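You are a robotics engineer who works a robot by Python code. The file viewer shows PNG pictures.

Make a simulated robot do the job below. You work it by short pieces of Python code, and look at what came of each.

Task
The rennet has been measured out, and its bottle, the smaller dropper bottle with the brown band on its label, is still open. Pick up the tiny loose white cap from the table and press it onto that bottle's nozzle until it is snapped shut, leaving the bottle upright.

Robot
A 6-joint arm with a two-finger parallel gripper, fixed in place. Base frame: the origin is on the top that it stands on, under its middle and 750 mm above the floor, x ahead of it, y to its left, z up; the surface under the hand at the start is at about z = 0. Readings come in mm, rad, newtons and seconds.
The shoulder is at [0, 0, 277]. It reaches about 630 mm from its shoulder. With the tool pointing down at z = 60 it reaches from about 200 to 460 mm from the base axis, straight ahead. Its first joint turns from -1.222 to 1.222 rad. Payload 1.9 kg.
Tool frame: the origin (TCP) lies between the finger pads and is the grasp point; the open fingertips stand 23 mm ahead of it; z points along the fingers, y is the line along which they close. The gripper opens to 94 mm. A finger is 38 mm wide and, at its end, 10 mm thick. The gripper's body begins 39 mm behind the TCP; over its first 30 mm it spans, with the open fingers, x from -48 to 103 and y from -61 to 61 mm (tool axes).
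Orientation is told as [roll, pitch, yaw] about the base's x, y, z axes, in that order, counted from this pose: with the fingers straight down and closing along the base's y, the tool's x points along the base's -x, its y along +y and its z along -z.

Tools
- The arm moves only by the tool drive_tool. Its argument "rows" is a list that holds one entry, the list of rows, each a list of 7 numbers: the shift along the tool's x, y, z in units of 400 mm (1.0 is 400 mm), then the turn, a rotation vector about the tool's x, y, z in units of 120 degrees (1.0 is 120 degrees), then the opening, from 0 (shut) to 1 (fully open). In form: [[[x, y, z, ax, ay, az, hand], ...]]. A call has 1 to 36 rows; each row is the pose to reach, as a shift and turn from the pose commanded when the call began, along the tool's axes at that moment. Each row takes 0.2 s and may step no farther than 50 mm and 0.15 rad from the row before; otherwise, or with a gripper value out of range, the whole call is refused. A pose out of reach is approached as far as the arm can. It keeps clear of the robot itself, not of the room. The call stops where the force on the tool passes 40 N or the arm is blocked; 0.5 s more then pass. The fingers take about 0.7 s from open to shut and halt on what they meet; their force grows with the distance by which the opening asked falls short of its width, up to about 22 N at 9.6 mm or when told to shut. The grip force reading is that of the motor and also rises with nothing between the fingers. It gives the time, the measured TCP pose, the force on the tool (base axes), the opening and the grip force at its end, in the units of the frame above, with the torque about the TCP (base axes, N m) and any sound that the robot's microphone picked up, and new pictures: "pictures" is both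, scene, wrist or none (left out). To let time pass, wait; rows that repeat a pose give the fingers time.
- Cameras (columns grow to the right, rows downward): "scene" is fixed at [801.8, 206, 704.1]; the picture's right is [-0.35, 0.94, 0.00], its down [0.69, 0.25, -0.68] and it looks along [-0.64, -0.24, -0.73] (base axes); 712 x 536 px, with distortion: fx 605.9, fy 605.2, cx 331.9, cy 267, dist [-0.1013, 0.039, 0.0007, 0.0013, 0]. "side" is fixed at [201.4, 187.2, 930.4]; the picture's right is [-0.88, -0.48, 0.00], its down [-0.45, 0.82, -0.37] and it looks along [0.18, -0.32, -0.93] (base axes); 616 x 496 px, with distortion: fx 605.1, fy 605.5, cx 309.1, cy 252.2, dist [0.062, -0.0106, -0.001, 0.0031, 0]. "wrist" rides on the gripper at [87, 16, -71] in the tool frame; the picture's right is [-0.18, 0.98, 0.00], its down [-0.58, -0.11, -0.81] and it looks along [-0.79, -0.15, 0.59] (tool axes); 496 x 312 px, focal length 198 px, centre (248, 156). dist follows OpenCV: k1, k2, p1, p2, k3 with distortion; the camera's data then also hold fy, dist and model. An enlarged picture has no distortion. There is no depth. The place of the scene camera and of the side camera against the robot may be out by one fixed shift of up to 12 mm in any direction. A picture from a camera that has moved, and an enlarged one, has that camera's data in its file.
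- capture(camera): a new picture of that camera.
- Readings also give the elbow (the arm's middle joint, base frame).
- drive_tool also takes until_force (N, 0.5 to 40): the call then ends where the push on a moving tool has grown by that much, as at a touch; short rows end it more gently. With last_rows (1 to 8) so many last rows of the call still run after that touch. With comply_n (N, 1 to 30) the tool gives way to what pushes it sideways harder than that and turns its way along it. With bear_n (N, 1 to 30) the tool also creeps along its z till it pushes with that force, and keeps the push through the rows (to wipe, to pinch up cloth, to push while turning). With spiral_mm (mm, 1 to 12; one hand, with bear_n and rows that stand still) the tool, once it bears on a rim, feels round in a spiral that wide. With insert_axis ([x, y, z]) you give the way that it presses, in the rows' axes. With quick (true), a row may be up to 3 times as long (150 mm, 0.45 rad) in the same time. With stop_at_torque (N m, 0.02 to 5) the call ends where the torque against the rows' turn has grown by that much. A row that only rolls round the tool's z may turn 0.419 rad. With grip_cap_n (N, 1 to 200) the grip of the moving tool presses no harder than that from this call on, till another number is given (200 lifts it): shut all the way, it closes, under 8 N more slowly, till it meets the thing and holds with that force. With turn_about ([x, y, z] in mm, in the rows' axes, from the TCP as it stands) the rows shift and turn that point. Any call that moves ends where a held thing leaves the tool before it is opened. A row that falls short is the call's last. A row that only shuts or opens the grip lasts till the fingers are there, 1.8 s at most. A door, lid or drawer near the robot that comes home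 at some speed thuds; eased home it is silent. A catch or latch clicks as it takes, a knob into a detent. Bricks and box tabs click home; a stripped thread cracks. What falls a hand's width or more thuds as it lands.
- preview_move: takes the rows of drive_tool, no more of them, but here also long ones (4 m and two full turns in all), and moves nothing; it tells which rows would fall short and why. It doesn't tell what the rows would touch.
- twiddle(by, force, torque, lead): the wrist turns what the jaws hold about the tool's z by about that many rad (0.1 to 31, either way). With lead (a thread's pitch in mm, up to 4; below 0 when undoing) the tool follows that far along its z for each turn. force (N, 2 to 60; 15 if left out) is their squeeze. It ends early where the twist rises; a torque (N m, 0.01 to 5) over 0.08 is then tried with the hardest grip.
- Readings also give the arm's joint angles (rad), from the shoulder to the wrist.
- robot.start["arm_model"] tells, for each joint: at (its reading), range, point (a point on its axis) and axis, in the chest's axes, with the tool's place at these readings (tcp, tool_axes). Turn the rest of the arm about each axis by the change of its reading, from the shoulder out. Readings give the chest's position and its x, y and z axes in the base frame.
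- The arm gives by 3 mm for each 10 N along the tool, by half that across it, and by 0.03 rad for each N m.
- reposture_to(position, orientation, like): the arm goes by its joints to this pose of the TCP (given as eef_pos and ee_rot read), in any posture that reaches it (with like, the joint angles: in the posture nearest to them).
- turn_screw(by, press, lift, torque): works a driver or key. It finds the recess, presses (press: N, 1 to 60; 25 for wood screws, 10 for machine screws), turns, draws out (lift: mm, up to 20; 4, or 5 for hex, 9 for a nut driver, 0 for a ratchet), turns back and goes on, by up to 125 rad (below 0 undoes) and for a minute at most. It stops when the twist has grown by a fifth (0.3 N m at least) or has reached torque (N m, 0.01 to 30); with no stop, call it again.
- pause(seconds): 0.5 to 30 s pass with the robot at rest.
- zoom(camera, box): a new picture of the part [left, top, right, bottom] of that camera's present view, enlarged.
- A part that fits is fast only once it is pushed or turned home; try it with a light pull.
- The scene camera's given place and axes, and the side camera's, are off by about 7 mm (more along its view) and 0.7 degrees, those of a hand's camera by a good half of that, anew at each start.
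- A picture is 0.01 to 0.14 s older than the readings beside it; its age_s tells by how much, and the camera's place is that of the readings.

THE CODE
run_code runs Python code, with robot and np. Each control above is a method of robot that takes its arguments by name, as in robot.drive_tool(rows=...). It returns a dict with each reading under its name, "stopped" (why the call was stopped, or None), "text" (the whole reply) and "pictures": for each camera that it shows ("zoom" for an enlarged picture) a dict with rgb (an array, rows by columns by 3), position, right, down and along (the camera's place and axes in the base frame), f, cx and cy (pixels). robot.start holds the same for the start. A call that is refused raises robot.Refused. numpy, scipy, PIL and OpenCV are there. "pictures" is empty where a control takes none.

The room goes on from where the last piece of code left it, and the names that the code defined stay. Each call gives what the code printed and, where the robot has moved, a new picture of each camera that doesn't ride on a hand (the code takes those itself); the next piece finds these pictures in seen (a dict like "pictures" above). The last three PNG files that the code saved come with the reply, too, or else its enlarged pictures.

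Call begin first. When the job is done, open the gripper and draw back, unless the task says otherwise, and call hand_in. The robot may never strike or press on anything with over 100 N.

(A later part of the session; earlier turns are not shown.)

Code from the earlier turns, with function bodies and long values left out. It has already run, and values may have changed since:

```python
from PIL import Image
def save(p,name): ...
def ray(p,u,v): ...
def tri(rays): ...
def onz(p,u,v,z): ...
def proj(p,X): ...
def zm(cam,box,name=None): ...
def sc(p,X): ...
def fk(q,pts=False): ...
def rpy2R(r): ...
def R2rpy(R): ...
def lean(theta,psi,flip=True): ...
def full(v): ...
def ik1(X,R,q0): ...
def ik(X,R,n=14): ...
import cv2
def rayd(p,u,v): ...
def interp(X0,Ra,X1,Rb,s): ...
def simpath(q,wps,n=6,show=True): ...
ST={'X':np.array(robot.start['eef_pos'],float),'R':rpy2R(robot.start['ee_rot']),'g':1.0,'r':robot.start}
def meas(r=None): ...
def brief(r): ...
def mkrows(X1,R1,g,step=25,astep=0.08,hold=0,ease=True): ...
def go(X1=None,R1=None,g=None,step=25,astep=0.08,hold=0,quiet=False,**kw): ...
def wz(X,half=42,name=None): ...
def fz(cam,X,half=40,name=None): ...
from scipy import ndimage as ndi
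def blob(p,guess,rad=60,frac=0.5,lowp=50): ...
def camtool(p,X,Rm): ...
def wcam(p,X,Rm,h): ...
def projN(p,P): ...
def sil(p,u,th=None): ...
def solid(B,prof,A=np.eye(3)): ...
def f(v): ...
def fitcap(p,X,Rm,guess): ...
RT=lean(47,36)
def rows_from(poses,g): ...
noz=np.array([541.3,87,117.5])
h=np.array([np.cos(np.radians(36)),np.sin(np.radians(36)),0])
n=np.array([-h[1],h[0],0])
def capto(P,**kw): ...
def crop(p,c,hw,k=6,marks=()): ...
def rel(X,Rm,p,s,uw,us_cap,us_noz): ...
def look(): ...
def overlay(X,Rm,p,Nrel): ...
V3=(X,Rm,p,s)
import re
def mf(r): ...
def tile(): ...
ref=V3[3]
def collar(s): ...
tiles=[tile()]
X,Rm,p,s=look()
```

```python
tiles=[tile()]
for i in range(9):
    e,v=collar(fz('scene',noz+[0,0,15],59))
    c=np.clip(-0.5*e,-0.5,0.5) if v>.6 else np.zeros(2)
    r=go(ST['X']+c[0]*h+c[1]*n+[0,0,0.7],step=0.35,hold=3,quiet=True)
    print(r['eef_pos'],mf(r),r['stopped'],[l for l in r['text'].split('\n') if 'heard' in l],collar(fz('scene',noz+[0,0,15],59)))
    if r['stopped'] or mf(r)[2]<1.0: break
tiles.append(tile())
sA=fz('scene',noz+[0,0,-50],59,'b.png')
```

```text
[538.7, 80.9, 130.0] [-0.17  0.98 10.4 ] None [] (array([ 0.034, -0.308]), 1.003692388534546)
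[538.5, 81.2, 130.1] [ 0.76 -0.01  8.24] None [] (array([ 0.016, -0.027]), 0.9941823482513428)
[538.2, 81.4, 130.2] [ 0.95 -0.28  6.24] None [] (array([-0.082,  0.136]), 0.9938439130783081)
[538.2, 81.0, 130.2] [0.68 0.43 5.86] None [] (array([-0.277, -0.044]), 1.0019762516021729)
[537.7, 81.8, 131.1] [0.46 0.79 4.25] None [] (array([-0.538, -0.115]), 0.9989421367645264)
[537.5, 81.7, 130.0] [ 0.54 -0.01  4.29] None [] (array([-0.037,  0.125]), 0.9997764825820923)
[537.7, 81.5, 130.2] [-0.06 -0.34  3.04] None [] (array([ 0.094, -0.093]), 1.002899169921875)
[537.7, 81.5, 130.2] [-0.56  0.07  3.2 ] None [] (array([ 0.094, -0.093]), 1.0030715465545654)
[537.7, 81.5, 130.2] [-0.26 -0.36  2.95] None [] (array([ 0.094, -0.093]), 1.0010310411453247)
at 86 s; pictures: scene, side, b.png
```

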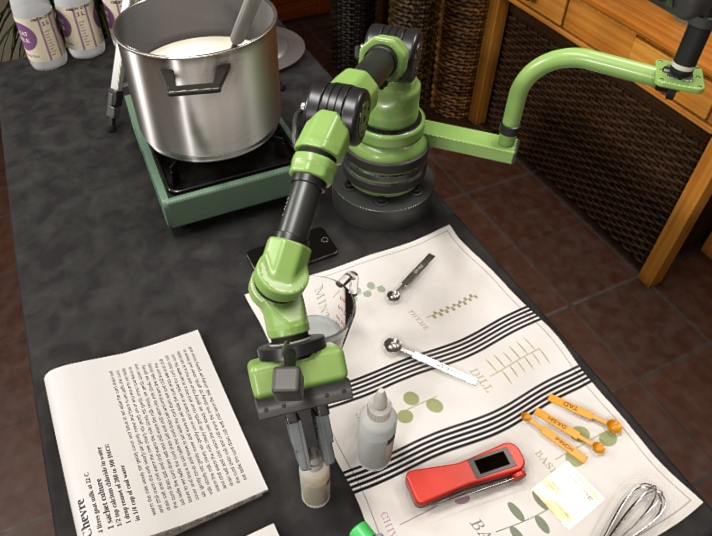

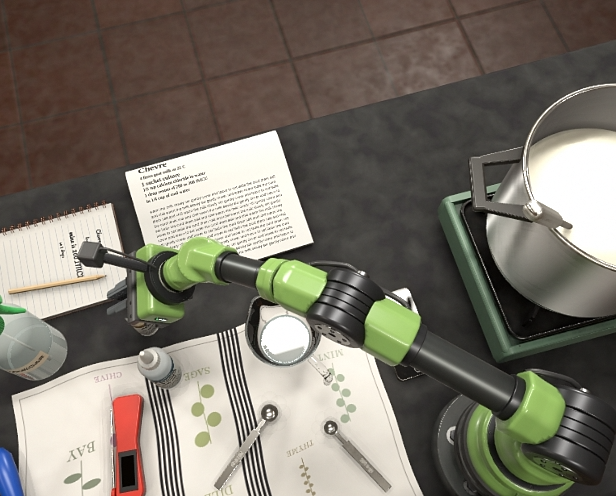

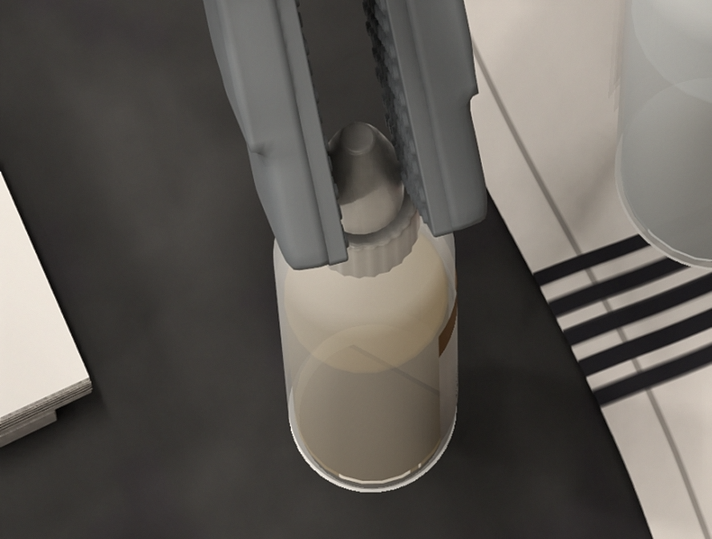

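```python
Xrest=ST['X'].copy()
r=go(ST['X']+[0,0,6],step=0.75,hold=4)
sB=fz('scene',noz+[0,0,-50],59)
a=sA['rgb'][90:520,250:500].copy();b=sB['rgb'][90:520,250:500].copy()
im=np.hstack([a,b]);im=cv2.resize(im,None,fx=2,fy=2,interpolation=cv2.INTER_CUBIC)
for y in (122,277,492): cv2.line(im,(0,(y-90)*2),(1000,(y-90)*2),(255,0,0),1)
Image.fromarray(im).save('a.png')
```

```text
t 88.6 pos [537.8, 82.5, 133.6] rot [-0.005, 0.818, -2.521] F [0.5, -0.3, -0.8] T [0.02, -0.01, -0.02] w 13.5 gf 21.8 stop None
   q [-0.024, 1.262, 0.0, 0.848, -2.005, -0.606, -1.194] ['mean force: [-0.26, -0.2, -0.82]', "joints allow a turn about the tool's z of: [4.189, -1.745]"]
   err [ 1.128  0.18  -2.   ] [ 0.081  0.222 -0.233]
at 89 s; pictures: scene, side, a.png
```

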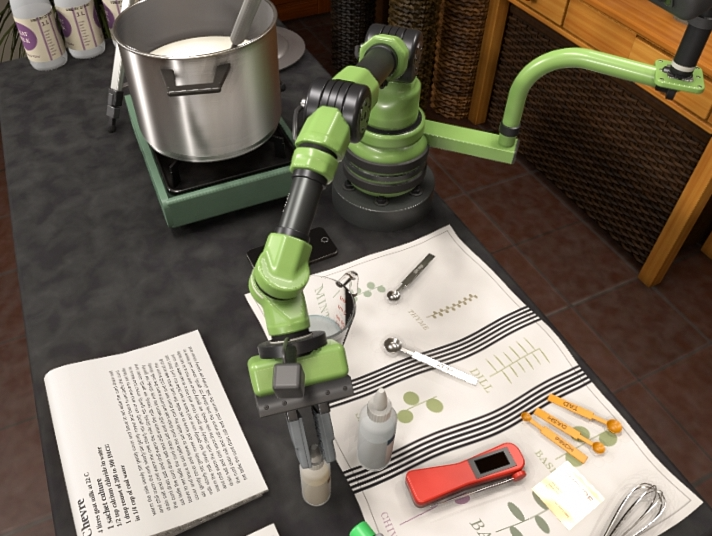

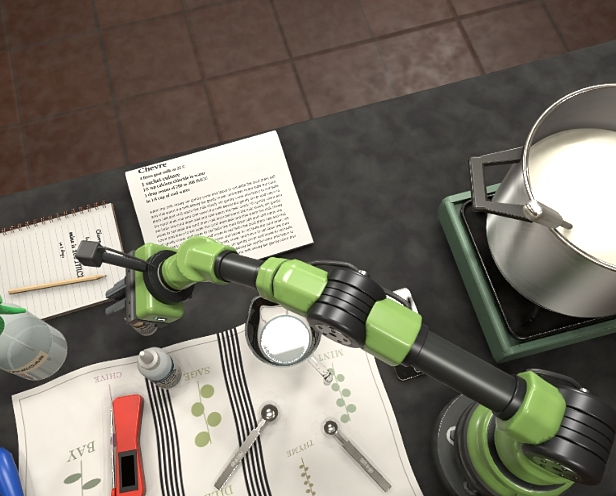

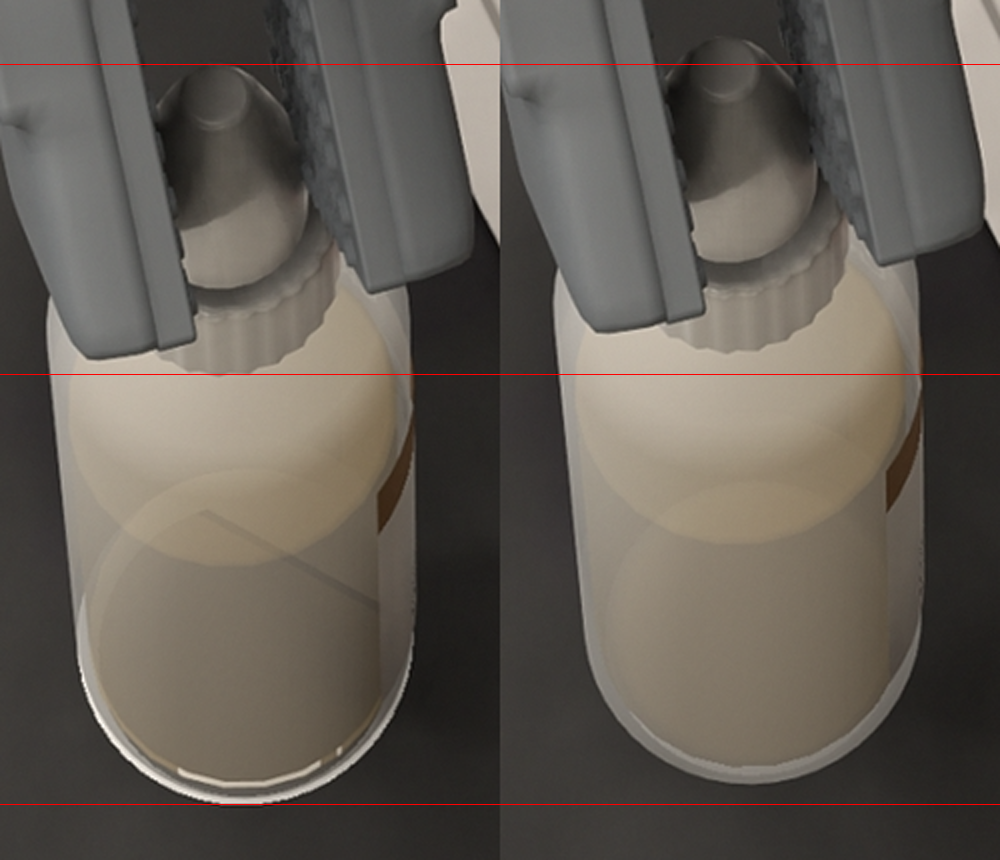

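```python
r=go(ST['X']+[0,0,-3],step=0.6,hold=3,quiet=True);print(r['eef_pos'],mf(r))
for i in range(8):
    r=go(ST['X']+[0,0,-0.6],step=0.3,hold=3,quiet=True);print(r['eef_pos'],mf(r),collar(fz('scene',noz+[0,0,15],59)))
    if mf(r)[2]>0.6: break
rows=[[0,0,0,0,0,0,g] for g in (0.05,0.1,0.14,0.18,0.23,0.3,0.38,0.38,0.38)]
r=robot.drive_tool(rows=[rows]);ST['r']=r;ST['g']=0.38;brief(r)
sC=fz('scene',noz+[0,0,-50],59,'a.png');zm('wrist',[191,100,315,178],'b.png')
```

```text
[537.5, 82.8, 133.2] [-0.03 -0.08 -0.35]
[536.2, 80.6, 131.2] [-0.09 -0.03 -0.42] (array([-1.149,  0.458]), 1.0020333528518677)
[536.6, 80.7, 131.1] [-0.13 -0.06 -0.56] (array([-0.858,  0.291]), 0.9980010390281677)
[536.6, 80.6, 131.1] [ 0.23  0.5  -0.58] (array([-0.813,  0.279]), 0.998259961605072)
[536.6, 80.7, 131.1] [-0.01  0.72 -0.44] (array([-0.813,  0.279]), 0.9992796182632446)
[537.5, 82.2, 130.3] [-0.19 -0.31 -0.61] (array([-0.307,  0.194]), 0.9965289235115051)
[535.8, 81.2, 131.1] [-0.27 -0.44 -0.37] (array([-0.875,  1.265]), 1.0003068447113037)
[537.5, 82.8, 129.7] [-0.64 -0.08  2.6 ] (array([-0.117,  0.699]), 1.0021486282348633)
t 100.4 pos [538.1, 81.8, 128.3] rot [-0.007, 0.819, -2.522] F [0.4, -0.3, 0.1] T [0.02, 0.02, -0.01] w 35.1 gf 0.1 stop None
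   q [-0.023, 1.274, 0.0, 0.848, -1.986, -0.599, -1.22] ['mean force: [0.0, -0.1, 0.83]', "joints allow a turn about the tool's z of: [4.189, -1.745]"]
at 100 s; pictures: scene, side, a.png, b.png
```

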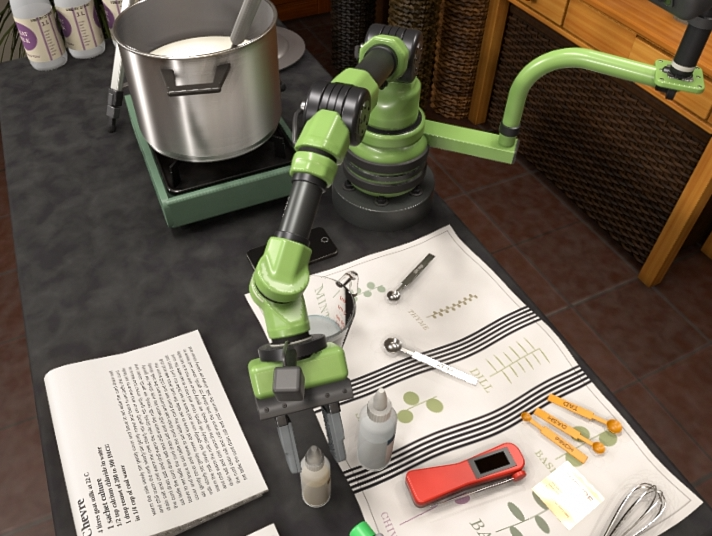

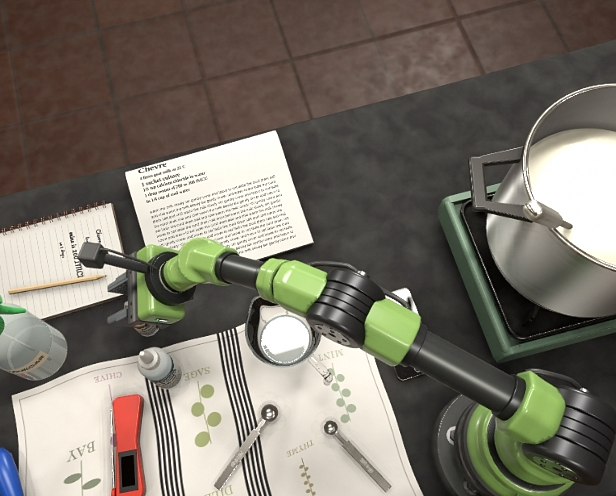

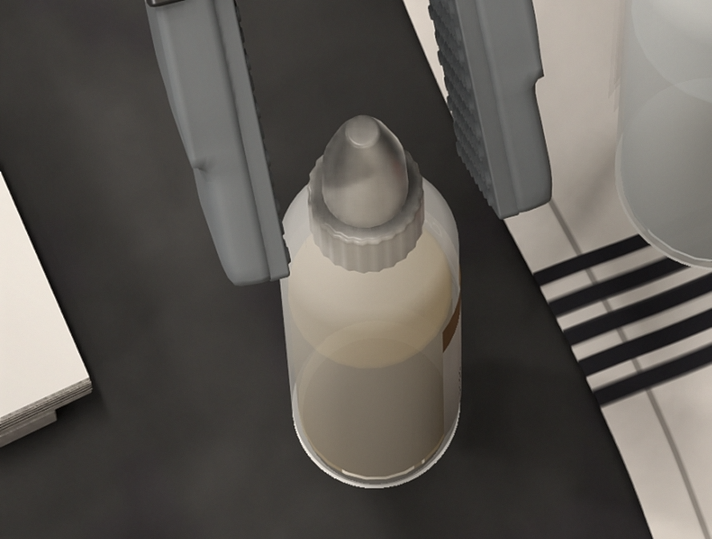

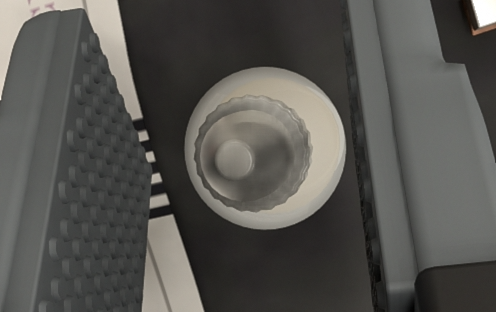

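```python
go(ST['X']+[0,0,35],step=4,quiet=True,until_force=4)
go(ST['X']+[0,0,35]-20*h,step=8,quiet=True)
go([470,20,250],step=15,quiet=True)
r=go(g=1.0,hold=4)
robot.pause(seconds=2)
zm('scene',[270,380,420,520],'a.png');zm('side',[105,285,205,395],'b.png');zm('scene',[270,442,360,512],'c.png')
```

```text
t 107.8 pos [470.8, 19.5, 250.2] rot [-0.004, 0.817, -2.521] F [-0.5, -0.1, -0.7] T [-0.01, 0.02, 0.01] w 93.9 gf 0.1 stop None
   q [0.138, 0.733, 0.0, 1.398, -1.913, -0.731, -1.33] ['mean force: [0.08, 0.08, 0.09]', "joints allow a turn about the tool's z of: [4.363, -1.571]"]
   err [ 0.8 -0.5  0.2] [ 0.016  0.245 -0.275]
at 110 s; pictures: scene, side, a.png, b.png, c.png
```

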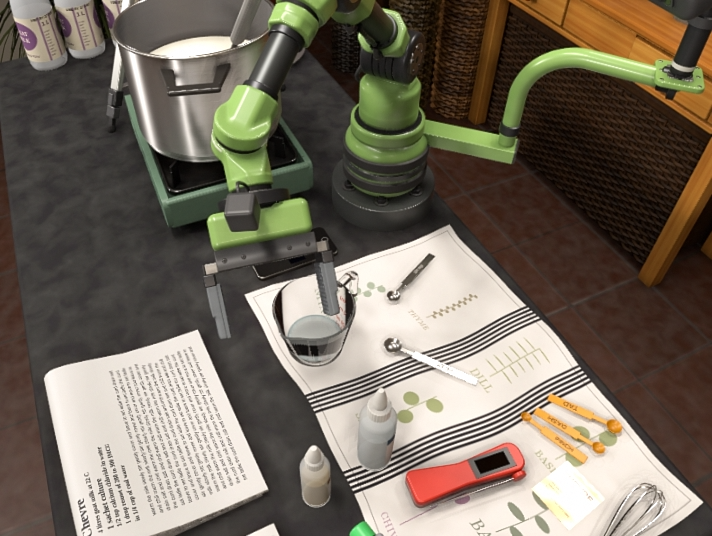

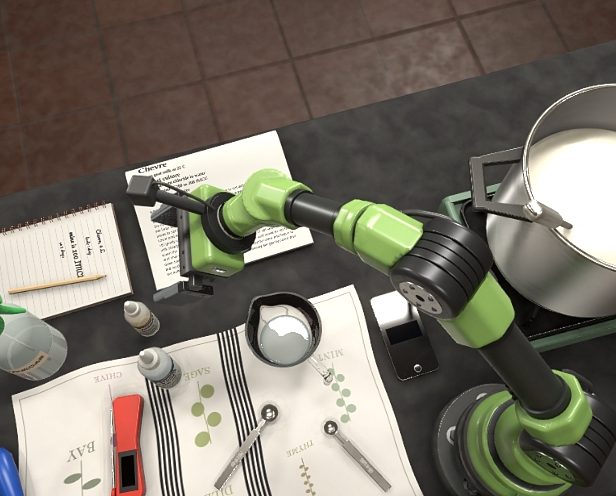

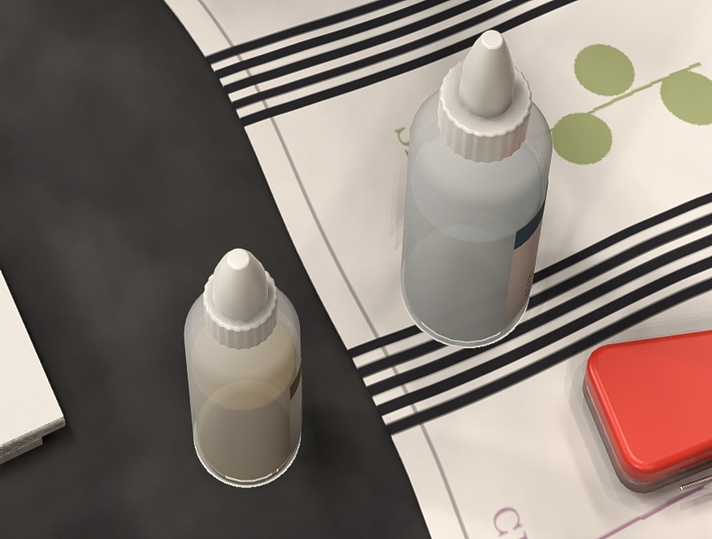

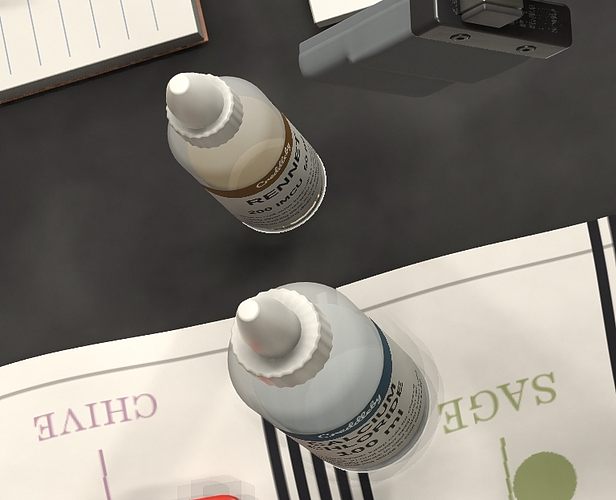

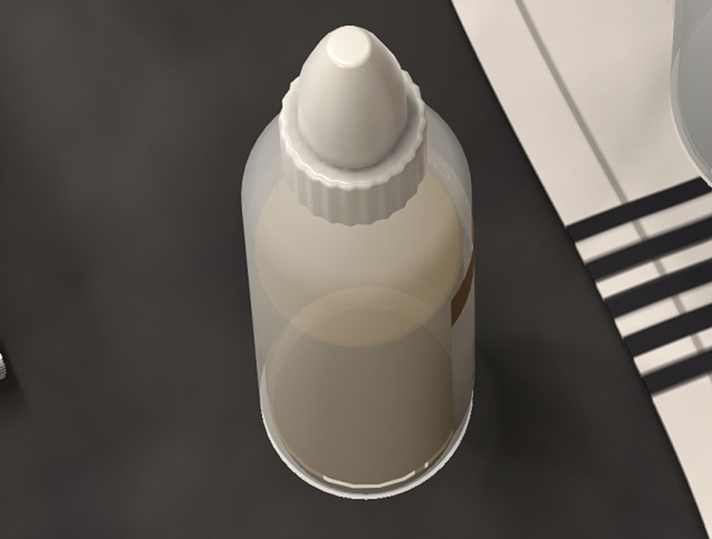

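Request:
hand_in()

```text
Handed in.
```

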